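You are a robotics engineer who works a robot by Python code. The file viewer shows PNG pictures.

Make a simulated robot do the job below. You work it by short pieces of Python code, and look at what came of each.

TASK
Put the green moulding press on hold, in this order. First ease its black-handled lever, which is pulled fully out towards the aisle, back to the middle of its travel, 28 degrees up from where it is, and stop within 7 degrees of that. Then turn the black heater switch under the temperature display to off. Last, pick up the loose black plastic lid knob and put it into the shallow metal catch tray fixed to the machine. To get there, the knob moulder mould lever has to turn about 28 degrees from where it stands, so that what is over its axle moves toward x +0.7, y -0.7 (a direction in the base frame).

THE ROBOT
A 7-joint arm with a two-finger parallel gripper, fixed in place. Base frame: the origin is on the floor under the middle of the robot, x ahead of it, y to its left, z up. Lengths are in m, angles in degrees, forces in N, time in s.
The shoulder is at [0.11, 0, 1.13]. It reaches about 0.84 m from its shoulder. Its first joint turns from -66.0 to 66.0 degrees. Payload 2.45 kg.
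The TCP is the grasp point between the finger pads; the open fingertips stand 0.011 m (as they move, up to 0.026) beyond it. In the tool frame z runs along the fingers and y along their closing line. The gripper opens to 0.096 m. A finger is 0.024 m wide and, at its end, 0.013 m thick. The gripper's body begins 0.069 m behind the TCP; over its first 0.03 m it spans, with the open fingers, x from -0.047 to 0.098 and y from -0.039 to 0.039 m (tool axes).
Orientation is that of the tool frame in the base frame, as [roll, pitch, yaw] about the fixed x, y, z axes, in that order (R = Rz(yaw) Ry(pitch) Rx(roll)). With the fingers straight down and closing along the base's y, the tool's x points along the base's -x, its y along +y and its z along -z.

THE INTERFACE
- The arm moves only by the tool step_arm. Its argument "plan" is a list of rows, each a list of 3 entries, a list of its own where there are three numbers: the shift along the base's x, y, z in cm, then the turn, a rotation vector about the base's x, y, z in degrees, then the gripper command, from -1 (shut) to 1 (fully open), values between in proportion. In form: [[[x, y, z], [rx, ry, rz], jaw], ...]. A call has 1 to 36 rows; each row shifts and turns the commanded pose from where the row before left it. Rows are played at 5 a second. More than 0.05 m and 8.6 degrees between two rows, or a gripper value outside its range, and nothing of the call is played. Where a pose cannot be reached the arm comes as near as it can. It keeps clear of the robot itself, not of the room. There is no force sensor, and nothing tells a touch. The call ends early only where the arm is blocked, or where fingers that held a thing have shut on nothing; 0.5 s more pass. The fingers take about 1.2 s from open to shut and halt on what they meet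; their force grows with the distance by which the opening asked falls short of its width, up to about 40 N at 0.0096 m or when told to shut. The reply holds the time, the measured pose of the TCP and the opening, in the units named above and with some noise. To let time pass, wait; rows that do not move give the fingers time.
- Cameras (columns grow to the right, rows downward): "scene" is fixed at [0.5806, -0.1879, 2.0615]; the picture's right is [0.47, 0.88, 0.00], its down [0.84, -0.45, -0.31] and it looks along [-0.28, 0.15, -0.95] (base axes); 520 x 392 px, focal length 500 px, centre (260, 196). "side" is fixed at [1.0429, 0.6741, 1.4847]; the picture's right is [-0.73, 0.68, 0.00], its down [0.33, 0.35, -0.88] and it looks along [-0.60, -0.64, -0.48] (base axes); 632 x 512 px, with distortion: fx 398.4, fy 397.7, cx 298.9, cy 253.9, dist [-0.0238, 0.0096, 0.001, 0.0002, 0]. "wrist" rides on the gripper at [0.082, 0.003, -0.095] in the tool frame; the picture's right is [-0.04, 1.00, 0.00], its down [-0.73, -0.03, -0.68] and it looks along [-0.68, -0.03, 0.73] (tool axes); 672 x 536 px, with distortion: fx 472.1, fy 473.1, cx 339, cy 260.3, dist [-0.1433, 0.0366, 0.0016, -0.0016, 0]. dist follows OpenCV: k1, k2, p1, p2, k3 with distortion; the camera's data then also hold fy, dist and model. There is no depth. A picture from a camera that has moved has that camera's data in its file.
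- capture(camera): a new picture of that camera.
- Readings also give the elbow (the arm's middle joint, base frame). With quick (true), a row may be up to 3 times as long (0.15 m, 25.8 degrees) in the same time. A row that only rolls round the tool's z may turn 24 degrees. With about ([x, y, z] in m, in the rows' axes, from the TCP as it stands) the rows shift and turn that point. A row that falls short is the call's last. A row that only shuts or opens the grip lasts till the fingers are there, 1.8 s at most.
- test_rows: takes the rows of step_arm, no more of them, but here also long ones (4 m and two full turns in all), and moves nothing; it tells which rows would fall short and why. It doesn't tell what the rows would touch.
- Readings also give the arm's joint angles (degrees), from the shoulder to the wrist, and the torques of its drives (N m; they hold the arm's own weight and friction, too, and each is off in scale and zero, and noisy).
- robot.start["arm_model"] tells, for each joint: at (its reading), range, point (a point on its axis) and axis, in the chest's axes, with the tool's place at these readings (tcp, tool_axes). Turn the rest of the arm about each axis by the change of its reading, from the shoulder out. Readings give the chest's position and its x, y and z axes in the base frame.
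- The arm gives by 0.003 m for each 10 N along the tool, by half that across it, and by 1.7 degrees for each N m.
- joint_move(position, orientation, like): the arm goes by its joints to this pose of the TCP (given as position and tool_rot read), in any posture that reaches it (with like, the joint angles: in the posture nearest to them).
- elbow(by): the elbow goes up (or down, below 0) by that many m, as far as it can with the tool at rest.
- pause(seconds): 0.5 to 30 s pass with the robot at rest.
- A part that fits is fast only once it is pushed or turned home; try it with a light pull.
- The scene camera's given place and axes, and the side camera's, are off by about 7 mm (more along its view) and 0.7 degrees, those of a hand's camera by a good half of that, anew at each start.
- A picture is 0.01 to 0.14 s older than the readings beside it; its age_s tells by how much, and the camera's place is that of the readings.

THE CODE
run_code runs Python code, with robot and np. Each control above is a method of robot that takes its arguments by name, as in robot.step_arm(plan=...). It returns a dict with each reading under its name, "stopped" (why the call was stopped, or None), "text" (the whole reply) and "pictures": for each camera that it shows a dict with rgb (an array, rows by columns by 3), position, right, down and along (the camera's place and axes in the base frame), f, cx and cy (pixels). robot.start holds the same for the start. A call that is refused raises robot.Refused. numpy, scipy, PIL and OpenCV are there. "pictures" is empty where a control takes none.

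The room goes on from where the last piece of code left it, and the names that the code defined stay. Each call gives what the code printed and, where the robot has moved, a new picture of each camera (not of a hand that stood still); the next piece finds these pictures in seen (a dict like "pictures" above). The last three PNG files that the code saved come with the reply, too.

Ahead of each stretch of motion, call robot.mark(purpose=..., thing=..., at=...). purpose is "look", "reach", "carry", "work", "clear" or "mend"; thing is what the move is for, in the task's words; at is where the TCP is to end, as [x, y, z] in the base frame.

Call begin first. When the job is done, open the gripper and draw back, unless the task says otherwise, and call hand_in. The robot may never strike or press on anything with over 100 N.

Request:
begin()

```text
The code runs in /workdir/runs/start0.
time: 0.0
position: [0.3669, -0.0167, 1.3125]
tool_rot: [179.9, 0.0, 180.0]
grip_width: 0.0959
joint angles: [3.3, -10.2, -0.3, 90.6, 0.0, 99.7, -3.6]
joint torques: [0.09, -3.9, 0.02, -3.74, 0.02, 0.01, -0.1]
elbow: [0.0806, 0.0022, 1.4521]
chest position: [0.11, 0.0006, 1.1293]
chest axes: [[1.0, 0.0004, 0.0], [-0.0004, 1.0, 0.0], [0.0, 0.0, 1.0]]
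at 0 s; pictures: scene, wrist, side
```

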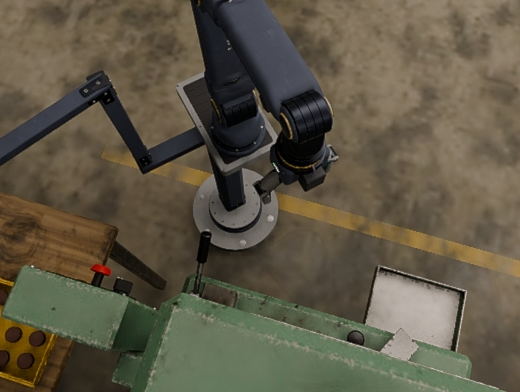

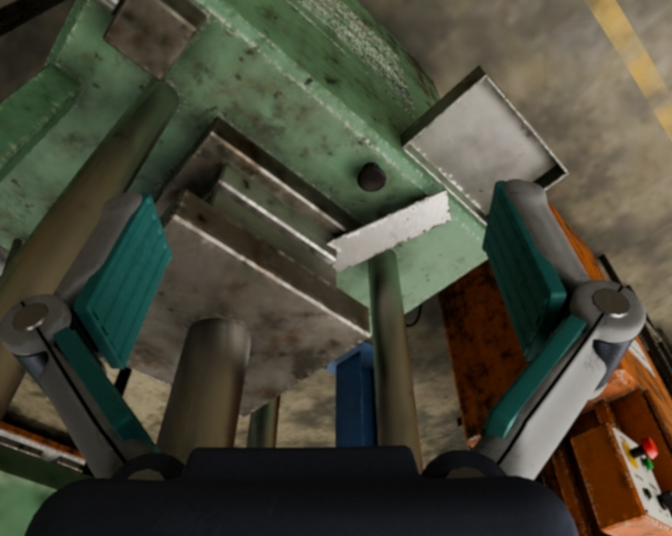

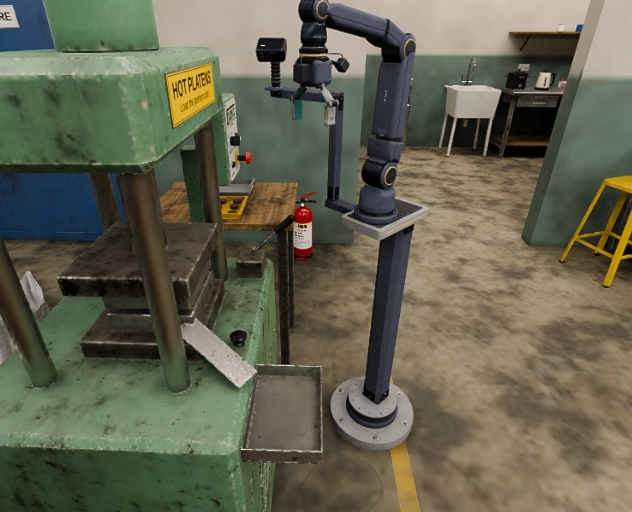

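```python
from PIL import Image
import cv2, json
S=robot.start
print(S.keys())
for k,v in S.items():
    if k!='pictures': print(k, v)
for c,p in S['pictures'].items():
    print(c,{k:v for k,v in p.items() if k!='rgb'})
def crop(p,box,scale,name):
    im=Image.fromarray(p['rgb'] if isinstance(p,dict) else p).crop(box)
    im=im.resize((int(im.width*scale),int(im.height*scale)),Image.BICUBIC); im.save(name)
P0=S['pictures']
crop(P0['scene'],(60,200,260,392),5,'a.png')
crop(P0['side'],(180,70,340,290),5,'b.png')
crop(P0['side'],(160,290,340,480),5,'c.png')
```

```text
dict_keys(['stopped', 'text', 'time', 'position', 'tool_rot', 'grip_width', 'joint angles', 'joint torques', 'elbow', 'chest position', 'chest axes', 'pictures', 'arm_model'])
stopped None
text time: 0.0
position: [0.3669, -0.0167, 1.3125]
tool_rot: [179.9, 0.0, 180.0]
grip_width: 0.0959
joint angles: [3.3, -10.2, -0.3, 90.6, 0.0, 99.7, -3.6]
joint torques: [0.09, -3.9, 0.02, -3.74, 0.02, 0.01, -0.1]
elbow: [0.0806, 0.0022, 1.4521]
chest position: [0.11, 0.0006, 1.1293]
chest axes: [[1.0, 0.0004, 0.0], [-0.0004, 1.0, 0.0], [0.0, 0.0, 1.0]]
time 0.0
position [0.3669, -0.0167, 1.3125]
tool_rot [179.9, 0.0, 180.0]
grip_width 0.0959
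joint angles [3.3, -10.2, -0.3, 90.6, 0.0, 99.7, -3.6]
joint torques [0.09, -3.9, 0.02, -3.74, 0.02, 0.01, -0.1]
elbow [0.0806, 0.0022, 1.4521]
chest position [0.11, 0.0006, 1.1293]
chest axes [[1.0, 0.0004, 0.0], [-0.0004, 1.0, 0.0], [0.0, 0.0, 1.0]]
arm_model {'at': [3.3, -10.22, -0.31, 90.56, -0.03, 99.66, -3.62], 'range': [[-64.0, 64.0], [-84.0, 118.0], [-147.0, 147.0], [2.0, 147.0], [-164.0, 164.0], [-115.0, 115.0], [-172.0, 172.0]], 'point': [[0.0, 0.0, -0.116], [0.0, 0.0, 0.0], [-0.0171, 0.001, 0.0952], [-0.0298, 0.0016, 0.3222], [0.0592, -0.0041, 0.3656], [0.2583, -0.0167, 0.3995], [0.2583, -0.0166, 0.3345]], 'axis': [[0.0, 0.0, -1.0], [0.0576, 0.9983, 0.0], [-0.1772, 0.0102, 0.9841], [0.0629, 0.998, 0.001], [0.9839, -0.0622, 0.1678], [0.063, 0.998, 0.0004], [0.0, 0.0004, -1.0]], 'slides': [False, False, False, False, False, False, False], 'tcp': [0.2583, -0.0166, 0.1829], 'tool_axes': [[-1.0, -0.0002, 0.0], [-0.0002, 1.0, 0.0004], [0.0, 0.0004, -1.0]]}
scene {'position': array([ 0.5806, -0.1879,  2.0615]), 'right': array([0.4729, 0.8811, 0.    ]), 'down': array([ 0.8368, -0.4491, -0.3132]), 'along': array([-0.276 ,  0.1481, -0.9497]), 'f': 499.7, 'cx': 260.0, 'cy': 196.0, 'age_s': 0.076}
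wrist {'position': array([ 0.2856, -0.0135,  1.4069]), 'right': array([ 3.990e-02,  9.992e-01, -1.000e-04]), 'down': array([ 0.7336, -0.0292,  0.679 ]), 'along': array([ 0.6785, -0.0271, -0.7342]), 'f': 472.1, 'cx': 339.0, 'cy': 260.3, 'fy': 473.1, 'dist': array([-0.1433,  0.0366,  0.0016, -0.0016,  0.    ]), 'model': 'radial', 'age_s': 0.098}
side {'position': array([1.0429, 0.6741, 1.4847]), 'right': array([-0.7336,  0.6796,  0.    ]), 'down': array([ 0.3264,  0.3523, -0.8772]), 'along': array([-0.5961, -0.6435, -0.4802]), 'f': 398.4, 'cx': 298.9, 'cy': 253.9, 'fy': 397.7, 'dist': array([-0.0238,  0.0096,  0.001 ,  0.0002,  0.    ]), 'model': 'radial', 'age_s': 0.083}
at 0 s; pictures: a.png, b.png, c.png
```

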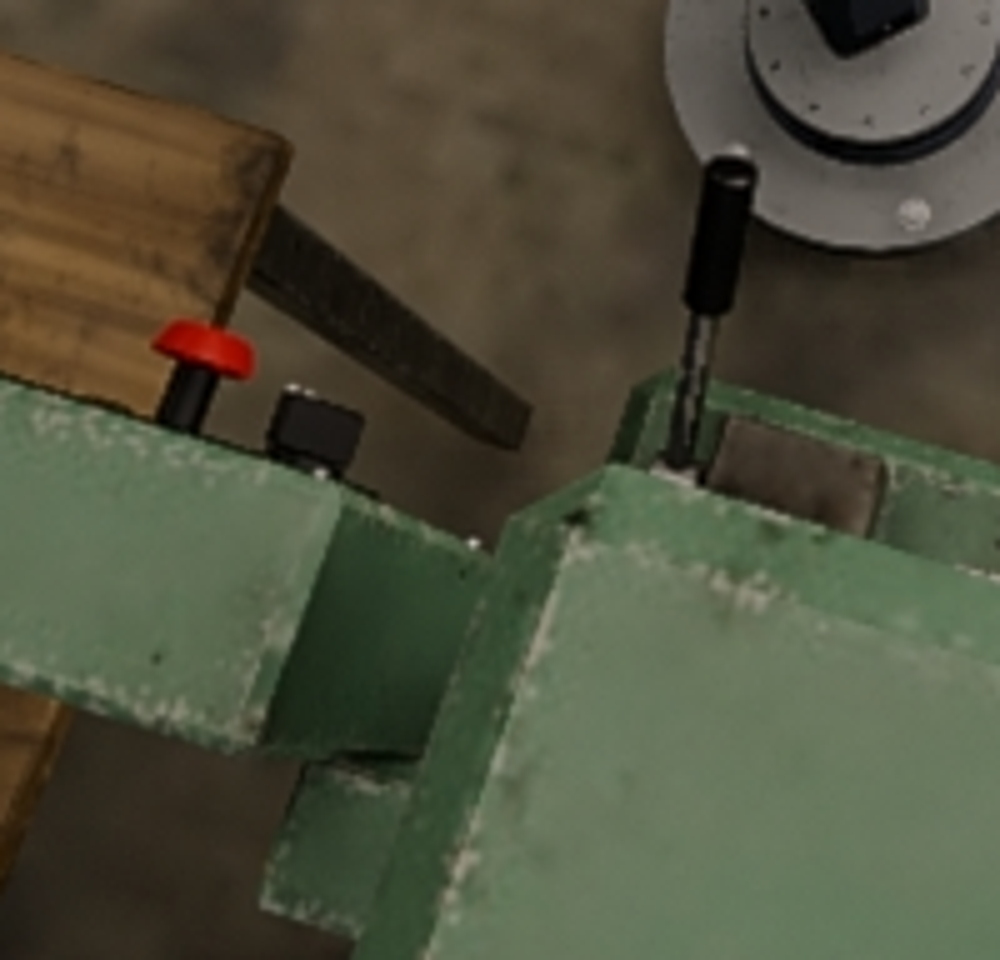

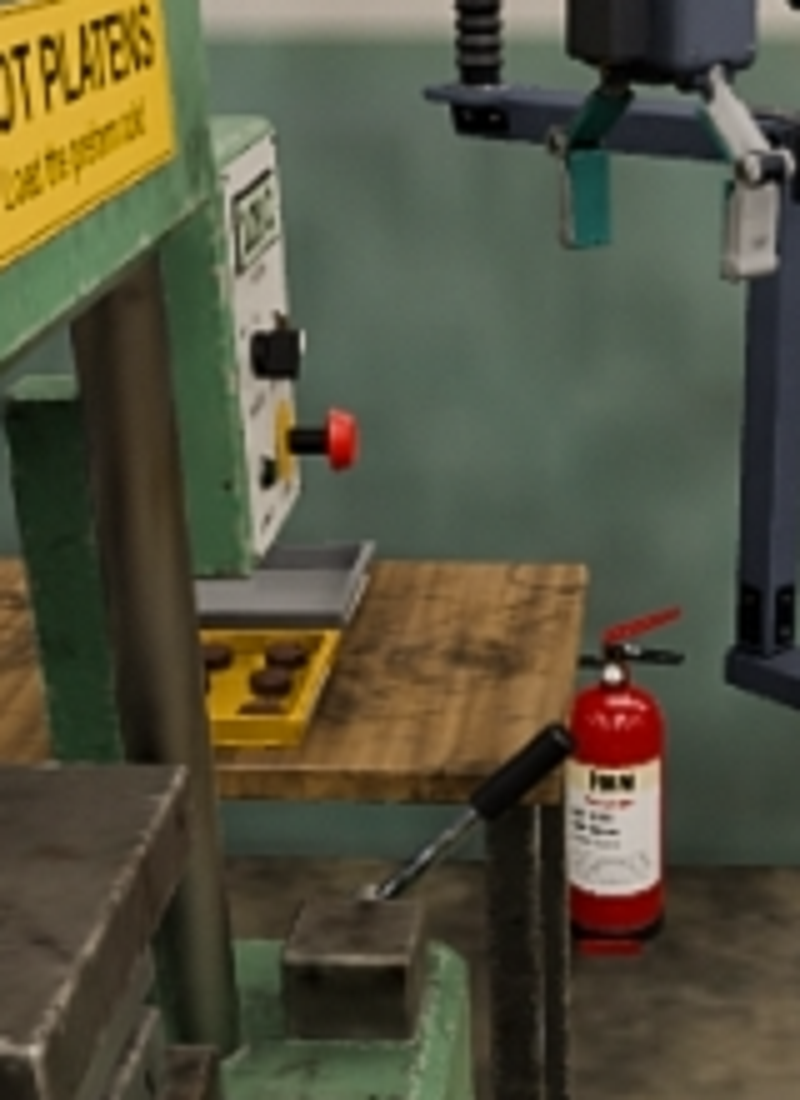

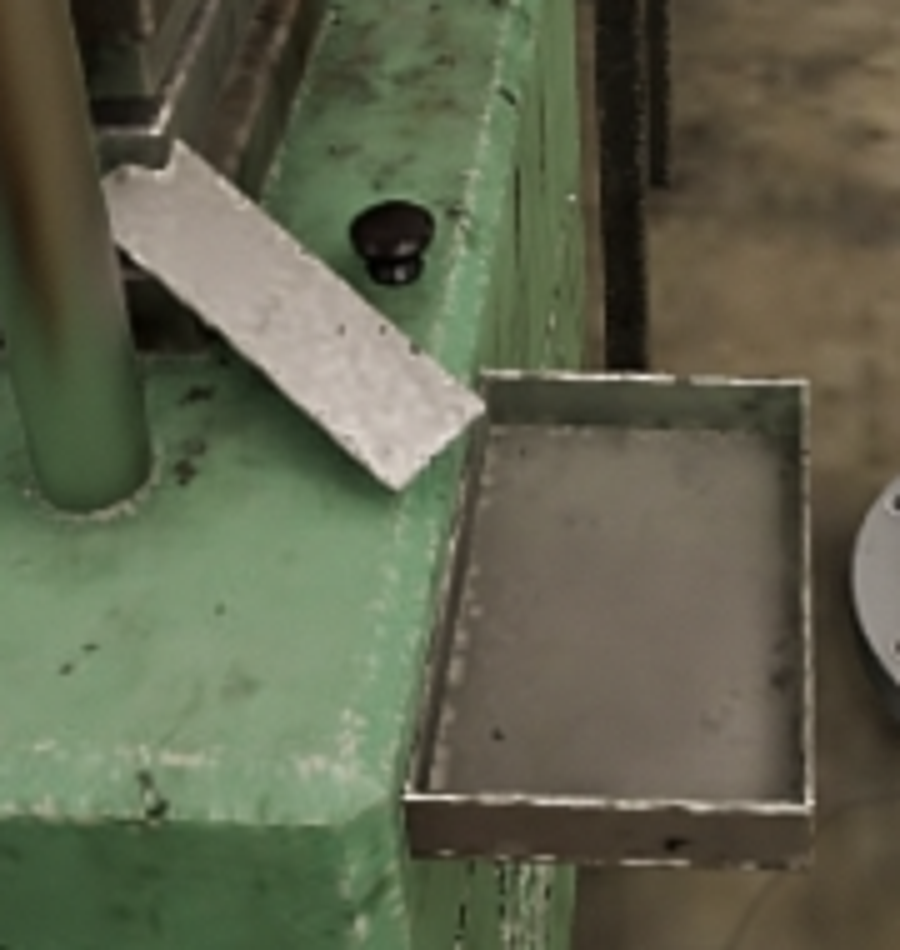

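```python
def Kof(p):
    return np.array([[p['f'],0,p['cx']],[0,p.get('fy',p['f']),p['cy']],[0,0,1.]]), np.array(p.get('dist',np.zeros(5)),float)
def Rof(p): return np.array([p['right'],p['down'],p['along']],float)
def ray(p,uv):
    K,d=Kof(p)
    x=cv2.undistortPointsIter(np.array([[uv]],float),K,d,None,None,(3,100,1e-9))[0,0]
    v=Rof(p).T@np.array([x[0],x[1],1]); return np.array(p['position'],float), v/np.linalg.norm(v)
def proj(p,X):
    K,d=Kof(p); X=np.atleast_2d(np.array(X,float))
    Xc=(X-p['position'])@Rof(p).T
    return cv2.projectPoints(Xc,np.zeros(3),np.zeros(3),K,d)[0][:,0].squeeze()
def tri(*obs):
    A=np.zeros((3,3));b=np.zeros(3)
    for p,uv in obs:
        o,v=ray(p,uv);M=np.eye(3)-np.outer(v,v);A+=M;b+=M@o
    X=np.linalg.solve(A,b)
    return X,[np.round(proj(p,X)-uv,1) for p,uv in obs]
def onz(p,uv,z):
    o,v=ray(p,uv);return o+v*(z-o[2])/v[2]
def onplane(p,uv,P,n):
    o,v=ray(p,uv);return o+v*((np.array(P)-o)@n)/(v@n)
np.set_printoptions(precision=4,suppress=True)
sc,sd,wr=P0['scene'],P0['side'],P0['wrist']
A=lambda x,y:(60+x/5-.5,200+y/5-.5)
B=lambda x,y:(180+x/5-.5,70+y/5-.5)
C=lambda x,y:(160+x/5-.5,290+y/5-.5)
print('lever tip',tri((sc,A(731,172)),(sd,B(558,738))))
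print('lever grip base',tri((sc,A(708,305)),(sd,B(482,808))))
print('lever rod base',tri((sc,A(680,465)),(sd,B(385,893))))
print('estop',tri((sc,A(205,342)),(sd,B(345,440))))
print('switch',tri((sc,A(316,425)),(sd,B(278,353))))
print('switch white',tri((sc,A(293,390)),(sd,B(303,338))))
print('knob',tri((sc,(355.5,337)),(sd,C(392,230)),(wr,(371.5,176.5))))
print('tray',tri((sc,(378,266)),(sd,C(805,382)),(wr,(479,67))))
print('tray',tri((sc,(466,291)),(sd,C(810,805)),(wr,(567,171))))
print('tray',tri((sd,C(485,374)),(wr,(402,135))))
print('block',tri((sc,A(885,460)),(sd,B(412,962))))
print('block',tri((sc,A(730,420)),(sd,B(422,902))))
crop(P0['scene'],(320,240,490,392),6,'a.png')
crop(P0['wrist'],(300,40,600,300),3.5,'b.png')
crop(P0['side'],(0,0,330,300),3,'c.png')
```

```text
lever tip (array([ 0.2931, -0.1687,  0.9968]), [array([-0.1,  0.6]), array([ 0.4, -0.1])])
lever grip base (array([ 0.3288, -0.2032,  0.9482]), [array([ 0. , -0.1]), array([-0.1,  0. ])])
lever rod base (array([ 0.3756, -0.2482,  0.8871]), [array([ 0. , -0.5]), array([-0.4,  0.1])])
estop (array([ 0.2972, -0.3704,  1.1426]), [array([ 0. , -0.2]), array([-0.1, -0. ])])
switch (array([ 0.365 , -0.3349,  1.2149]), [array([-0.1,  1. ]), array([ 0.6, -0.1])])
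switch white (array([ 0.3498, -0.3347,  1.221 ]), [array([ 0.1, -0.6]), array([-0.3,  0. ])])
knob (array([0.6416, 0.0253, 0.8523]), [array([-2.4,  2.5]), array([ 0.3, -0.8]), array([ 5.9, -0.8])])
tray (array([0.5182, 0.18  , 0.779 ]), [array([-3.8,  1.4]), array([-1.4,  0.1]), array([9.3, 0.3])])
tray (array([0.6808, 0.343 , 0.7844]), [array([-2.3,  2. ]), array([-1.5, -0.1]), array([ 6.6, -1. ])])
tray (array([0.6226, 0.0666, 0.7727]), [array([0.1, 0. ]), array([-0.1,  0.2])])
block (array([ 0.4194, -0.1634,  0.8888]), [array([ 0. , -0.3]), array([-0.2,  0. ])])
block (array([ 0.3686, -0.2185,  0.8896]), [array([ 0. , -0.4]), array([-0.3,  0. ])])
at 0 s; pictures: a.png, b.png, c.png
```

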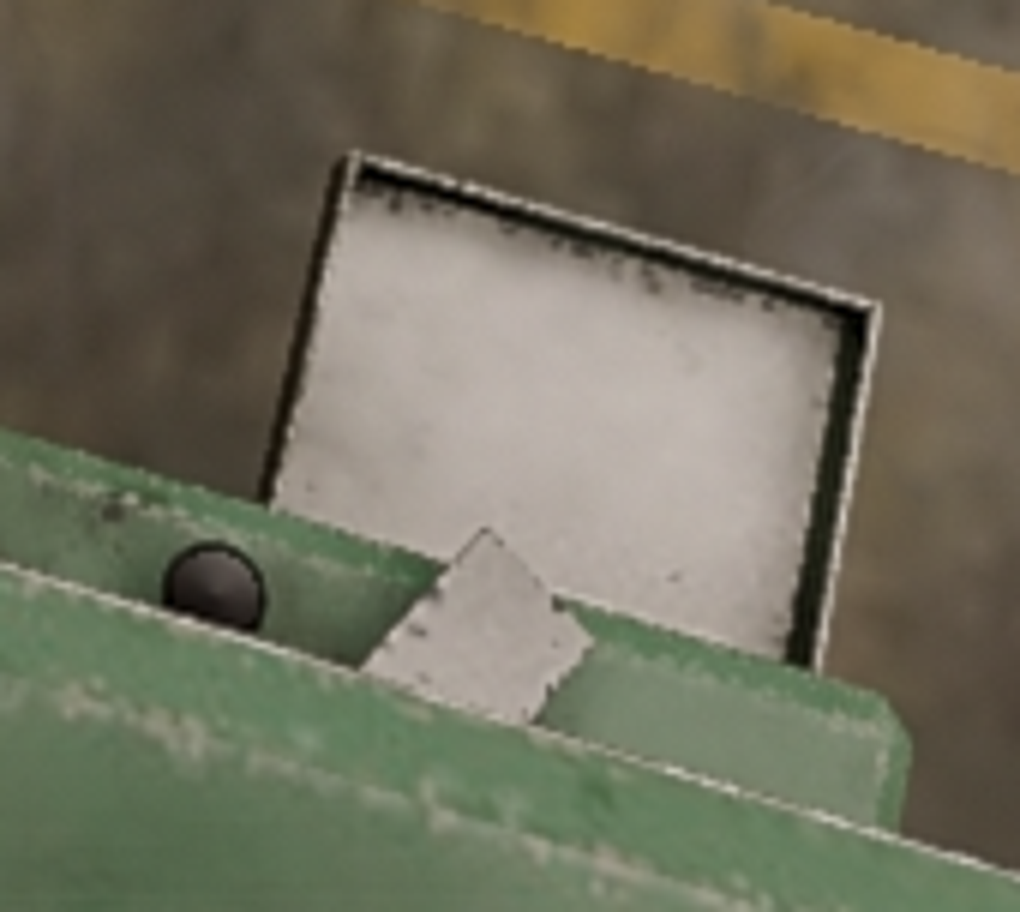

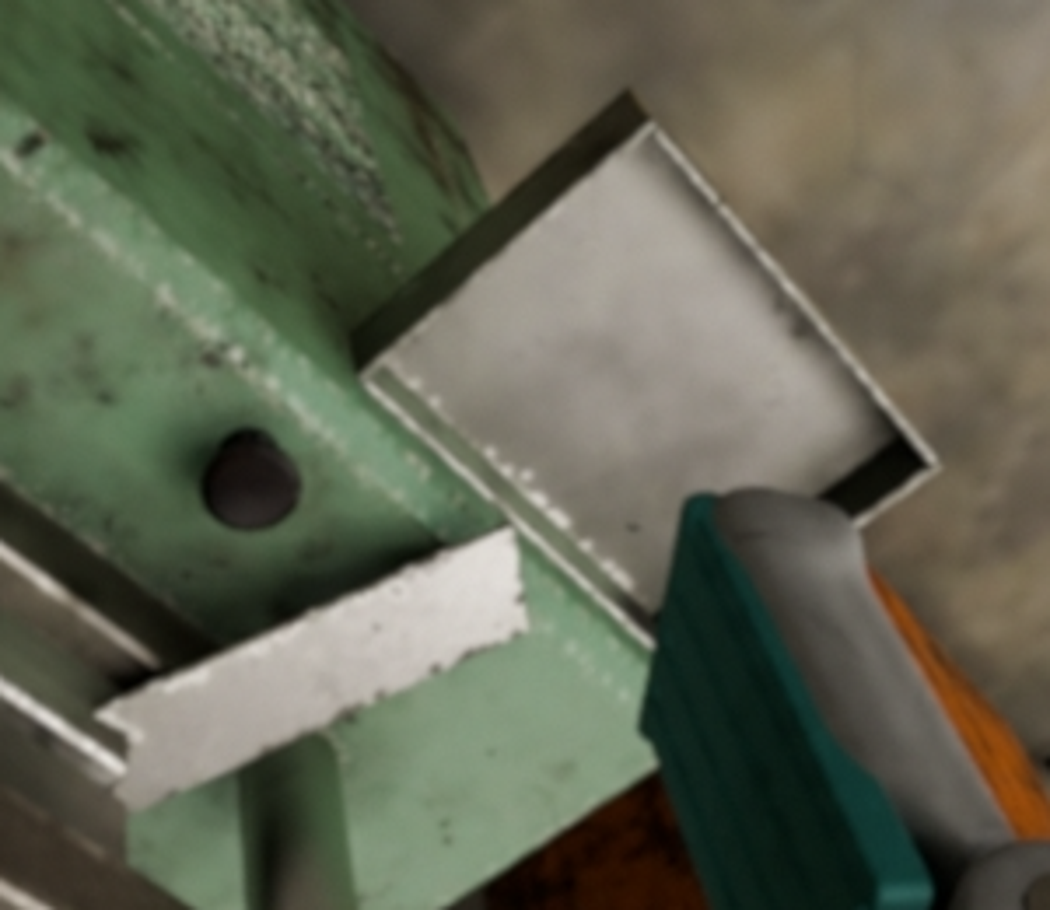

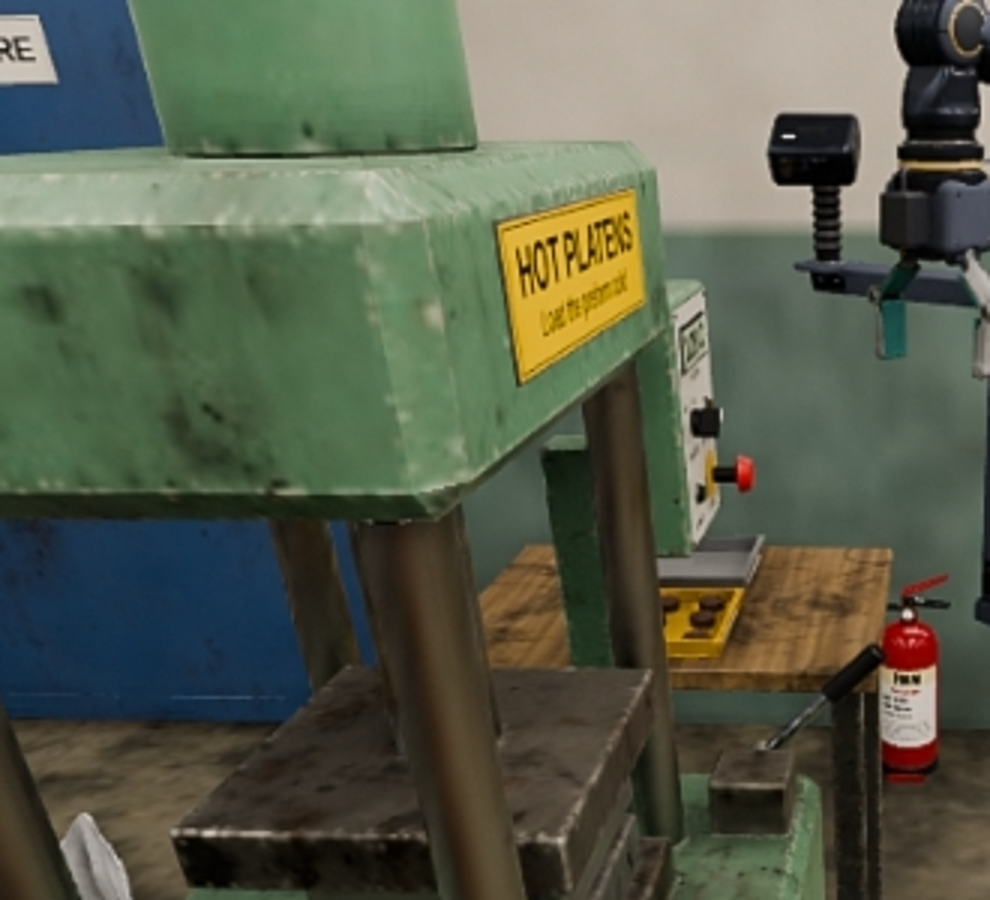

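```python
from scipy.spatial.transform import Rotation as Rot
from scipy.optimize import least_squares
yawM=np.radians(-44.5)
def setM(y):
    global dM,wM,zM,MM
    dM=np.array([np.cos(y),np.sin(y),0]); wM=np.array([-np.sin(y),np.cos(y),0]); zM=np.array([0,0,1.]); MM=np.array([dM,wM,zM])
setM(yawM)
toM=lambda X:MM@np.array(X,float)
frM=lambda m:MM.T@np.array(m,float)
D=lambda x,y:(x/3-.5,y/3-.5)
def T(n,*o):
    X,e=tri(*o);print(n,X,'M',toM(X),e);return X
T('tip',(sc,A(731,172)),(sd,B(558,738)))
T('gripbase',(sc,A(708,305)),(sd,B(482,808)))
T('rodbase',(sc,A(680,465)),(sd,B(385,893)))
T('estop',(sc,A(205,342)),(sd,B(345,440)))
T('switch',(sc,A(316,425)),(sd,B(278,353)))
T('panel top near',(sc,A(338,487)),(sd,B(222,160)))
T('panel top far',(sc,(22,266)),(sd,B(272,122)))
T('head top far',(sc,A(575,535)),(sd,D(630,143)))
T('head far',(sc,A(610,467)),(sd,D(655,168)))
T('knob',(sc,(355.5,337)),(sd,C(392,230)))
T('knob w',(sd,C(392,230)),(wr,(371.5,177.5)))
T('tray1',(sc,(378.5,265)),(sd,C(805,382)))
T('tray2',(sc,(466,290)),(sd,C(810,805)))
W=lambda x,y:(300+x/3.5-.5,40+y/3.5-.5)
E=lambda x,y:(320+x/6-.5,240+y/6-.5)
T('tray1w',(sc,(378.5,265)),(sd,C(805,382)),(wr,W(650,123)))
T('tray2w',(sc,(466,290)),(sd,C(810,805)),(wr,W(938,466)))
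T('tray3w',(sd,C(485,374)),(wr,W(365,378)))
T('chute1',(sc,E(487,528)),(sd,C(485,407)),(wr,W(513,530)))
T('chute2',(sc,E(595,642)),(sd,C(398,490)),(wr,W(527,627)))
T('chute top',(sd,C(178,142)),(wr,W(97,713)))
T('block',(sc,A(885,460)),(sd,B(412,962)))
T('block',(sc,A(730,420)),(sd,B(422,902)))
for uv in [B(285,962),B(303,902)]: print('block back',toM(onz(sd,uv,0.889)))
print('shoulder',toM([.11,0,1.13]),'tcp',toM(S['position']))
AM=S['arm_model'];CH=np.array(S['chest position'])
def fk(q,full=False):
    R=np.eye(3);t=np.zeros(3);pts=[]
    for i in range(7):
        p=np.array(AM['point'][i]);ax=np.array(AM['axis'][i]);ax=ax/np.linalg.norm(ax)
        pts.append(R@p+t+CH)
        Ri=Rot.from_rotvec(ax*np.radians(q[i]-AM['at'][i])).as_matrix()
        t=R@(p-Ri@p)+t;R=R@Ri
    X=R@np.array(AM['tcp'])+t+CH; Rt=R@np.array(AM['tool_axes']).T
    return (X,Rt,pts) if full else (X,Rt)
lo,hi=np.array(AM['range']).T
def ik(X,R,q0):
    q0=np.clip(np.array(q0,float),lo+.01,hi-.01)
    def f(q):
        x,r=fk(q);return np.r_[(x-X)*1000,np.degrees(Rot.from_matrix(r@R.T).as_rotvec())*3,(q-q0)*0.01]
    s=least_squares(f,q0,bounds=(lo,hi));return s.x,np.linalg.norm(s.fun[:6])
print(fk(S['joint angles'],True))
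```

```text
tip [ 0.2931 -0.1687  0.9968] M [0.3273 0.0851 0.9968] [array([-0.1,  0.6]), array([ 0.4, -0.1])]
gripbase [ 0.3288 -0.2032  0.9482] M [0.3769 0.0856 0.9482] [array([ 0. , -0.1]), array([-0.1,  0. ])]
rodbase [ 0.3756 -0.2482  0.8871] M [0.4419 0.0863 0.8871] [array([ 0. , -0.5]), array([-0.4,  0.1])]
estop [ 0.2972 -0.3704  1.1426] M [ 0.4716 -0.0559  1.1426] [array([ 0. , -0.2]), array([-0.1, -0. ])]
switch [ 0.365  -0.3349  1.2149] M [0.4951 0.0169 1.2149] [array([-0.1,  1. ]), array([ 0.6, -0.1])]
panel top near [ 0.4105 -0.3146  1.3298] M [0.5133 0.0634 1.3298] [array([ 0.2, -1.6]), array([-0.8,  0.1])]
panel top far [ 0.2958 -0.433   1.33  ] M [ 0.5145 -0.1015  1.33  ] [array([ 0.3, -1.6]), array([-0.7,  0.1])]
head top far [ 0.4795 -0.2472  1.4656] M [0.5153 0.1598 1.4656] [array([ 0. , -0.6]), array([-0.3, -0. ])]
head far [ 0.466  -0.2347  1.4476] M [0.4969 0.1592 1.4476] [array([ 0. , -0.3]), array([-0.2, -0. ])]
knob [0.6423 0.0311 0.8545] M [0.4363 0.4723 0.8545] [array([0. , 1.5]), array([ 1.4, -0.3])]
knob w [0.6433 0.02   0.849 ] M [0.4448 0.4651 0.849 ] [array([-1.4, -0.5]), array([ 1.9, -1.9])]
tray1 [0.5203 0.1892 0.7882] M [0.2385 0.4996 0.7882] [array([-0.1,  0.8]), array([ 0.8, -0.2])]
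tray2 [0.6791 0.3488 0.7894] M [0.2399 0.7247 0.7894] [array([-0.1,  1.1]), array([ 1.3, -0.3])]
tray1w [0.5217 0.184  0.7868] M [0.2431 0.4969 0.7868] [array([-1.6,  2.3]), array([-1.2, -0.6]), array([ 7.1, -2.8])]
tray2w [0.6808 0.3435 0.7866] M [0.2448 0.7222 0.7866] [array([-1.8,  2.8]), array([-1.3, -0.7]), array([ 6.9, -1.9])]
tray3w [0.6326 0.0723 0.7853] M [0.4005 0.4949 0.7853] [array([-2. , -0.6]), array([ 2.5, -2.3])]
chute1 [0.6747 0.1352 0.8397] M [0.3865 0.5693 0.8397] [array([-1.5,  2.2]), array([-1.2, -1.1]), array([ 6. , -2.4])]
chute2 [0.7297 0.1479 0.8377] M [0.4168 0.617  0.8377] [array([-2.3,  2. ]), array([-1. , -0.7]), array([ 5.8, -1.1])]
chute top [ 0.7145 -0.045   0.9033] M [0.5412 0.4687 0.9033] [array([-1.3, -0.7]), array([ 1.6, -1.8])]
block [ 0.4194 -0.1634  0.8888] M [0.4137 0.1775 0.8888] [array([ 0. , -0.3]), array([-0.2,  0. ])]
block [ 0.3686 -0.2185  0.8896] M [0.416  0.1025 0.8896] [array([ 0. , -0.4]), array([-0.3,  0. ])]
block back [0.4894 0.1797 0.889 ]
block back [0.4908 0.1031 0.889 ]
shoulder [0.0785 0.0771 1.13  ] tcp [0.2734 0.2453 1.3125]
(array([ 0.3681, -0.0158,  1.3119]), array([[-1.    , -0.0001, -0.0017],
       [-0.0001,  1.    ,  0.001 ],
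       [ 0.0017,  0.001 , -1.    ]]), [array([0.11  , 0.0006, 1.0133]), array([0.11  , 0.0006, 1.1293]), array([0.0929, 0.0016, 1.2245]), array([0.0803, 0.0022, 1.4515]), array([ 0.1694, -0.0035,  1.4948]), array([ 0.3685, -0.0161,  1.5285]), array([ 0.3684, -0.0159,  1.4635])])
at 0 s; pictures: none, as the robot has not moved
```

```python
from scipy.spatial.transform import Slerp
r=robot.capture(camera='wrist'); print(r['text'])
def Rrpy(rpy): return Rot.from_euler('xyz',rpy,degrees=True).as_matrix()
def Rtilt(t,roll=0):
    # t: degrees the fingers lean from straight down towards the machine
    t=np.radians(t); z=frM([np.sin(t),0,-np.cos(t)]); y=wM.copy(); x=np.cross(y,z)
    return np.c_[x,y,z]@Rot.from_euler('z',roll,degrees=True).as_matrix()
cmd={'X':np.array(S['position'])*.5+.5*np.array([0.3681,-0.0158,1.3119]),'R':Rrpy([180,0,180]),'g':1.0}
def rows_from(poses):
    X,R=cmd['X'],cmd['R'];rows=[]
    for x,r,g in poses:
        rows.append([[float(v) for v in (x-X)*100],[float(v) for v in np.degrees(Rot.from_matrix(r@R.T).as_rotvec())],float(g)]);X,R=x,r
    return rows
def ease(n):
    k=min(2,max(1,n//3)); w=np.array([min(1,(i+1)/(k+1),(n-i)/(k+1)) for i in range(n)]); return np.cumsum(w)/w.sum()
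def line(X1,R1,g1,step=0.03,astep=6.5,X0=None,R0=None,g0=None,via=None):
    X0=cmd['X'] if X0 is None else X0;R0=cmd['R'] if R0 is None else R0;g0=cmd['g'] if g0 is None else g0
    ctrl=[X0]+([] if via is None else list(via))+[X1]
    def bez(s):
        p=[np.array(c) for c in ctrl]
        while len(p)>1: p=[(1-s)*a+s*b for a,b in zip(p,p[1:])]
        return p[0]
    ss=np.linspace(0,1,201);pp=np.array([bez(s) for s in ss]);cl=np.r_[0,np.cumsum(np.linalg.norm(np.diff(pp,axis=0),axis=1))]
    L=cl[-1];rv=Rot.from_matrix(R1@R0.T).as_rotvec();ang=np.degrees(np.linalg.norm(rv))
    for n in range(1,200):
        e=ease(n);m=np.diff(np.r_[0,e]).max()
        if m*L<=step and m*ang<=astep:break
    return [(bez(np.interp(s*L,cl,ss)) if L>1e-9 else X1,Rot.from_rotvec(rv*s).as_matrix()@R0,g0+(g1-g0)*s) for s in e]
log=[]
def go(poses):
    r=robot.step_arm(plan=rows_from(poses));cmd['X'],cmd['R'],cmd['g']=poses[-1];log.append(r)
    print(r['text']);print('M meas',toM(r['position']),'M cmd',toM(cmd['X']),'rot err',np.degrees(Rot.from_matrix(Rrpy(r['tool_rot'])@cmd['R'].T).as_rotvec()),'stopped',r['stopped']);return r
def test(poses): print(robot.test_rows(plan=rows_from(poses))['text'])
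def avg(cam,n=6):
    ps=[robot.capture(camera=cam)['pictures'][cam] for _ in range(n)]
    p=dict(ps[-1]);p['rgb']=np.mean([q['rgb'] for q in ps],0).round().astype(np.uint8)
    for k in ('position','right','down','along'): p[k]=np.mean([q[k] for q in ps],0)
    return p
V={'sc0':avg('scene'),'sd0':avg('side'),'w0':avg('wrist')}
print(V['w0']['position'])
G=frM([0.351,0.0855,0.974]);Rg=Rtilt(9)
pre=G-Rg[:,2]*0.13
p1=line(pre,Rg,0.4)
p2=line(G,Rg,0.4,X0=pre,R0=Rg,g0=.4)
print(len(p1));test(p1+p2)
crop(V['sc0'],(170,220,250,310),11,'a.png')
crop(V['sd0'],(225,205,305,290),11,'b.png')
crop(V['sd0'],(210,85,270,195),9,'c.png')
```

```text
taken
[ 0.2856 -0.0135  1.4069]
12
every row is in reach
at 0 s; pictures: scene, wrist, side, a.png, b.png, c.png
```

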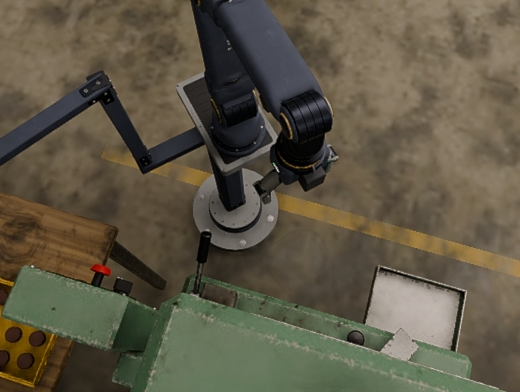

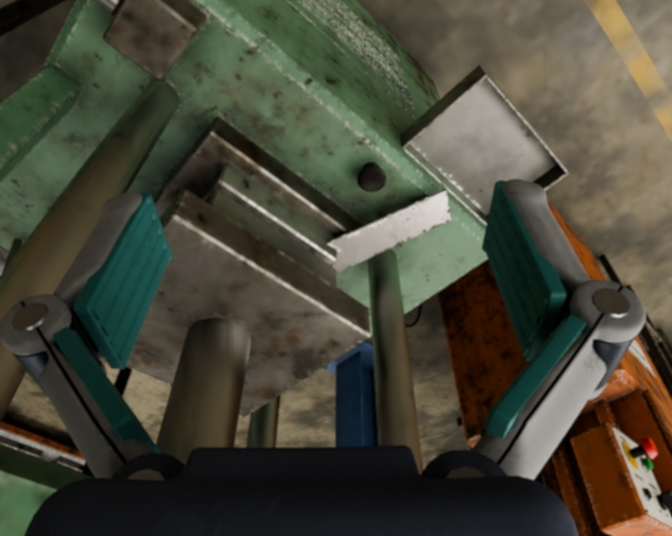

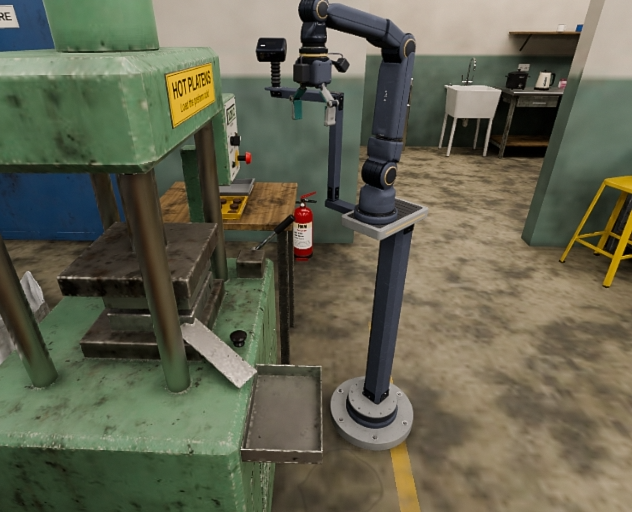

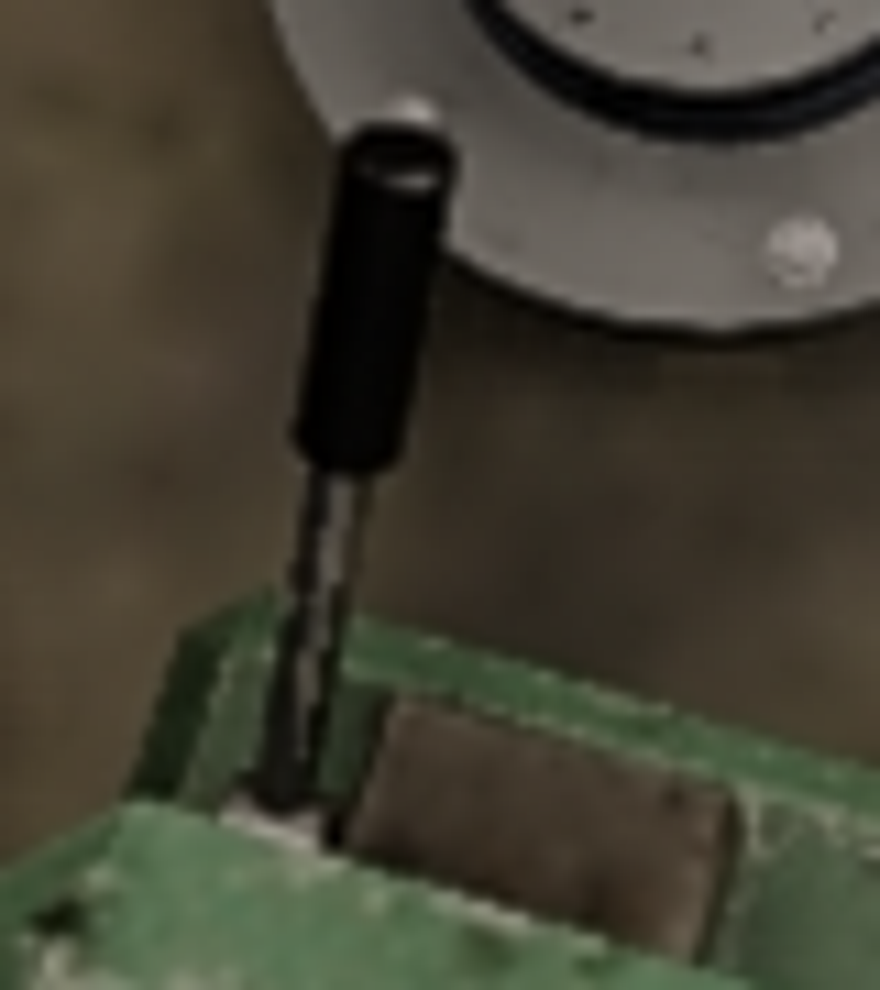

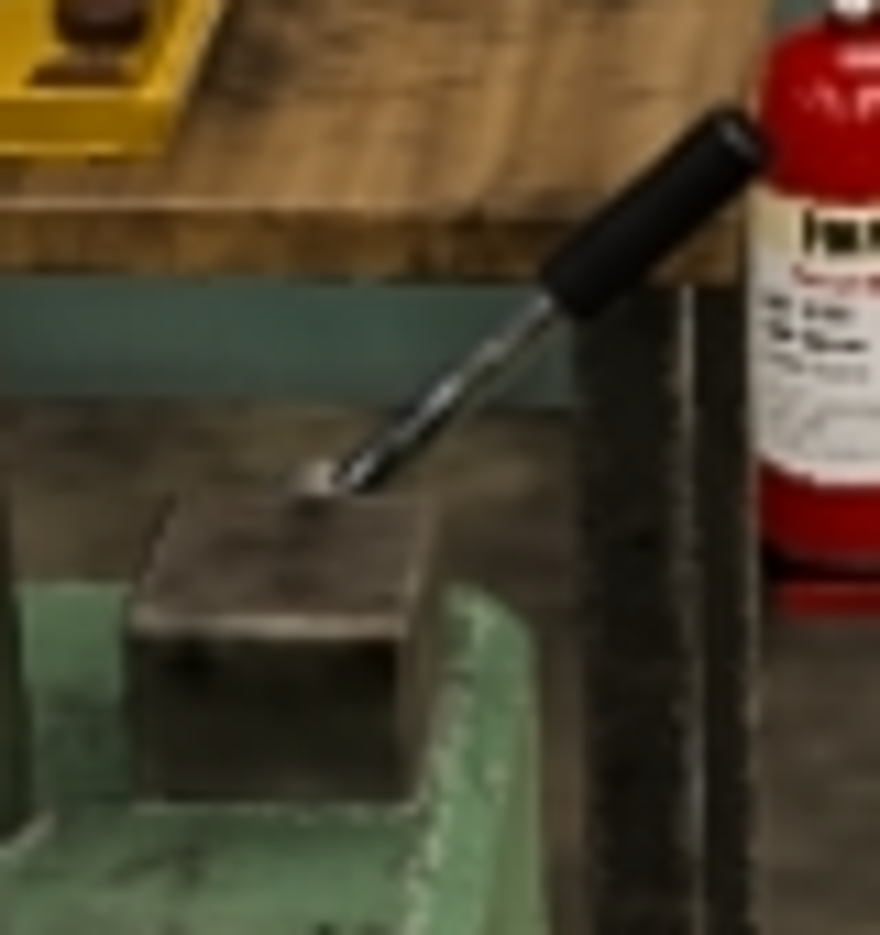

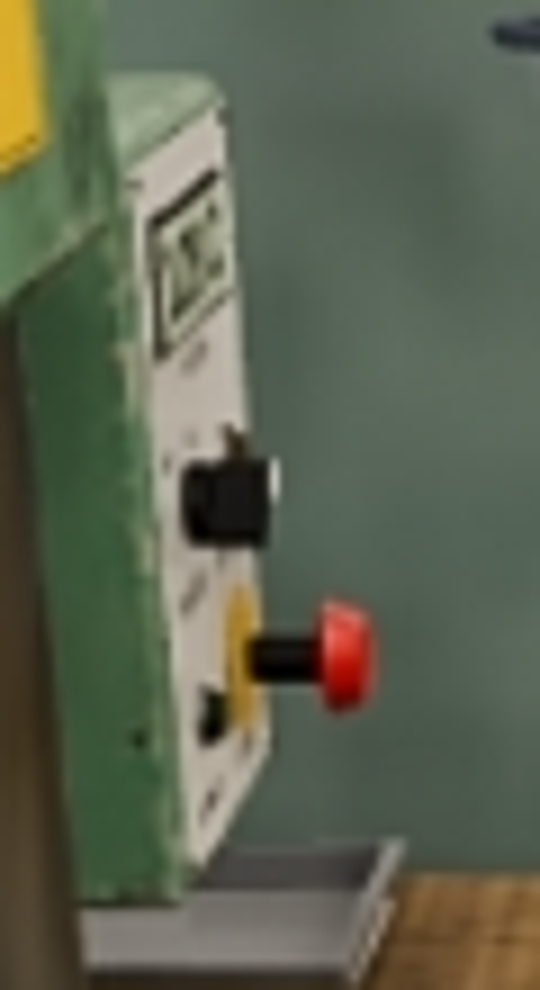

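```python
robot.mark(purpose="reach",thing="black-handled lever",at=[float(v) for v in G])
r=go(p1)
V['w1']=avg('wrist');V['sd1']=avg('side');V['sc1']=avg('scene')
def draw(p,pts,name,box=None,scale=2,gamma=1):
    im=p['rgb']
    if gamma!=1: im=(255*(im/255.)**gamma).astype(np.uint8)
    box=box or (0,0,im.shape[1],im.shape[0])
    I=Image.fromarray(im).crop(box);I=np.array(I.resize((int(I.width*scale),int(I.height*scale)),Image.BICUBIC))
    for X in pts:
        u=proj(p,X);c=(int((u[0]+.5-box[0])*scale),int((u[1]+.5-box[1])*scale));cv2.circle(I,c,3,(255,0,255),-1)
    Image.fromarray(I).save(name)
draw(V['w1'],[frM([0.3273,0.0851,0.9968]),frM([0.3769,0.0856,0.9482]),frM([0.4419,0.0863,0.8871])],'a.png',gamma=.7)
```

```text
time: 2.9
position: [0.2957, -0.172, 1.1025]
tool_rot: [179.8, 8.8, 135.5]
grip_width: 0.0666
joint angles: [21.2, -14.2, -18.2, 135.2, -6.5, 49.7, 9.1]
joint torques: [0.38, -2.6, 0.67, -3.73, 0.04, -0.1, -0.1]
elbow: [0.0546, 0.0094, 1.4505]
joints allow a turn about the tool's z of: [170.0, -220.0]
chest position: [0.11, 0.0006, 1.1293]
chest axes: [[1.0, 0.0, 0.0], [0.0, 1.0, 0.0], [0.0, 0.0, 1.0]]
M meas [0.3315 0.0846 1.1025] M cmd [0.3307 0.0855 1.1024] rot err [0.2811 0.0042 0.0309] stopped None
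at 3 s; pictures: scene, wrist, side, a.png
```

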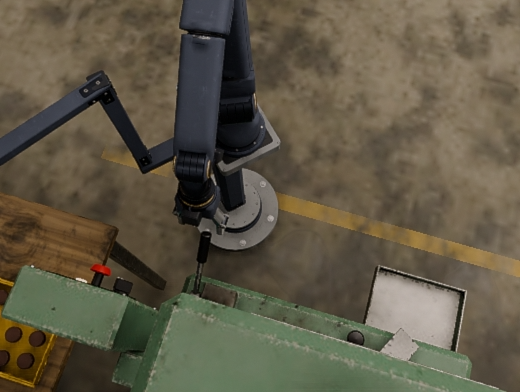

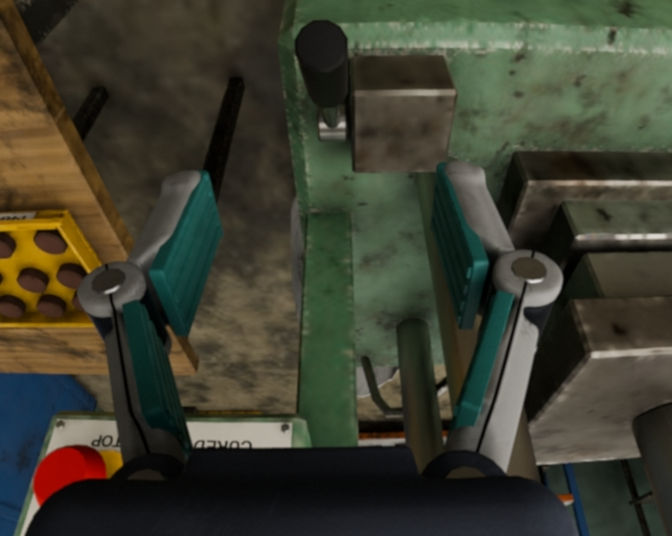

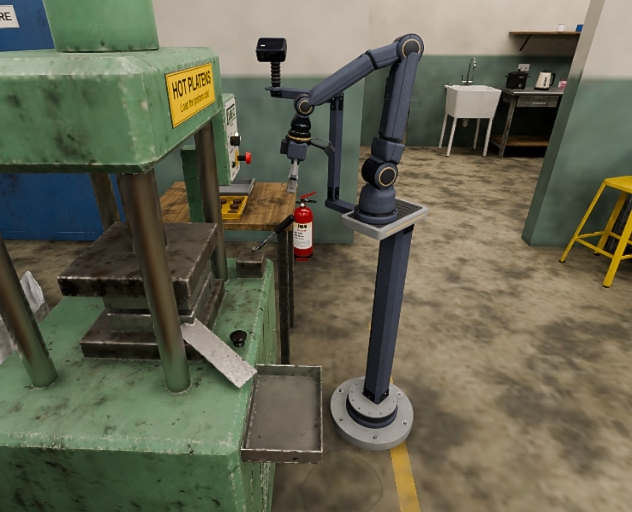

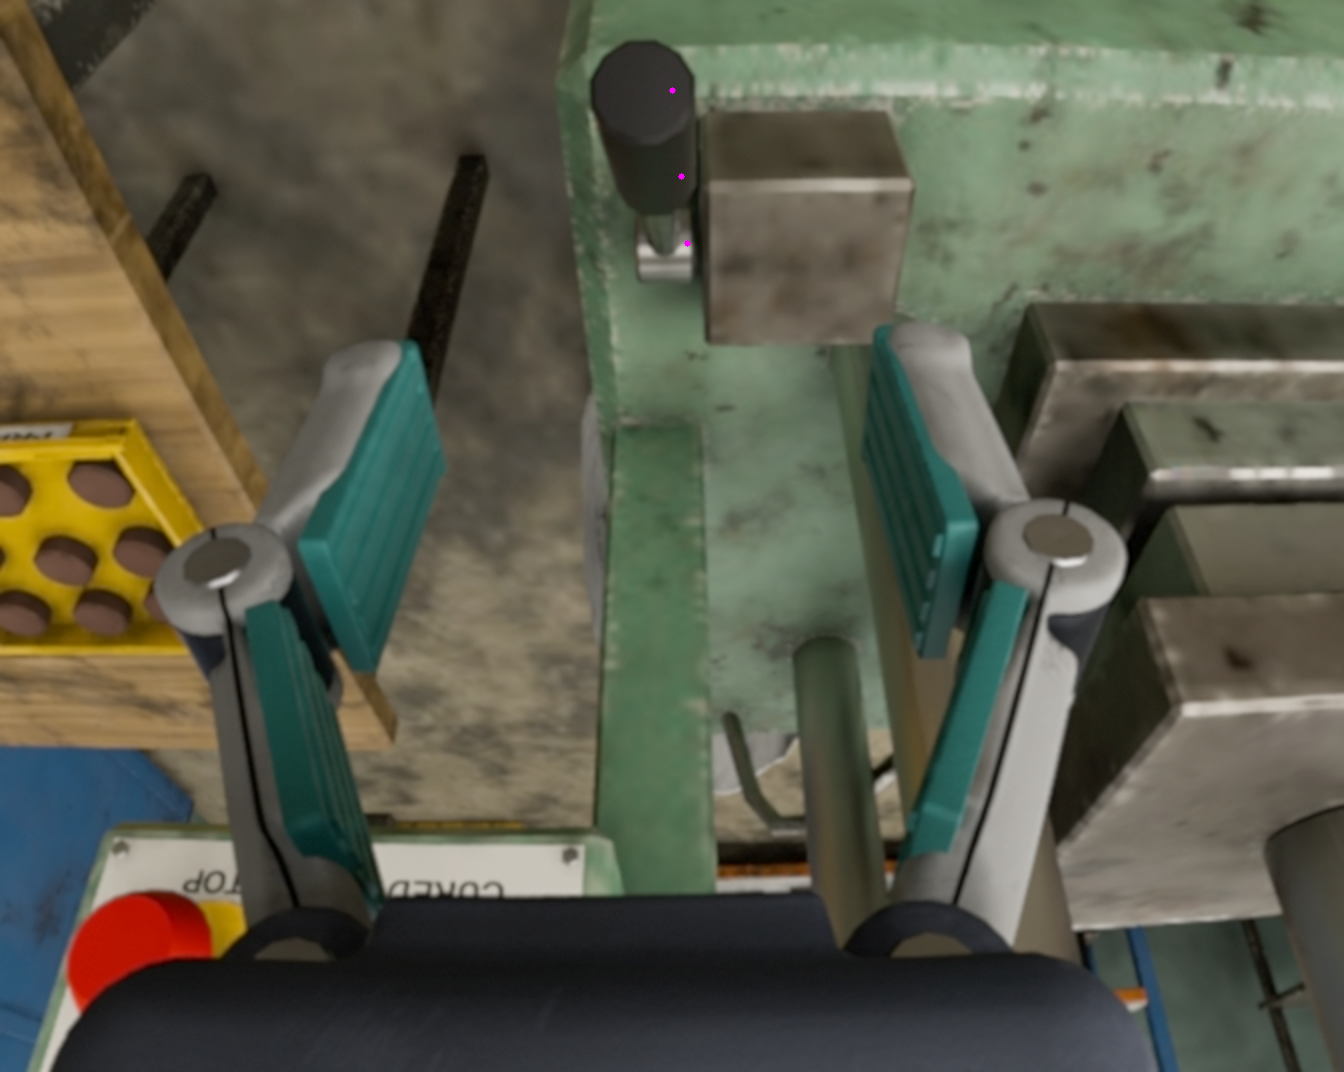

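```python
draw(V['w1'],[],'a.png',(270,0,490,200),5,.7)
draw(V['w1'],[],'b.png',(130,140,510,360),3.5,.8)
draw(V['w0'],[],'c.png',(60,0,400,400),3,.7)
```

```text
at 3 s; pictures: a.png, b.png, c.png
```

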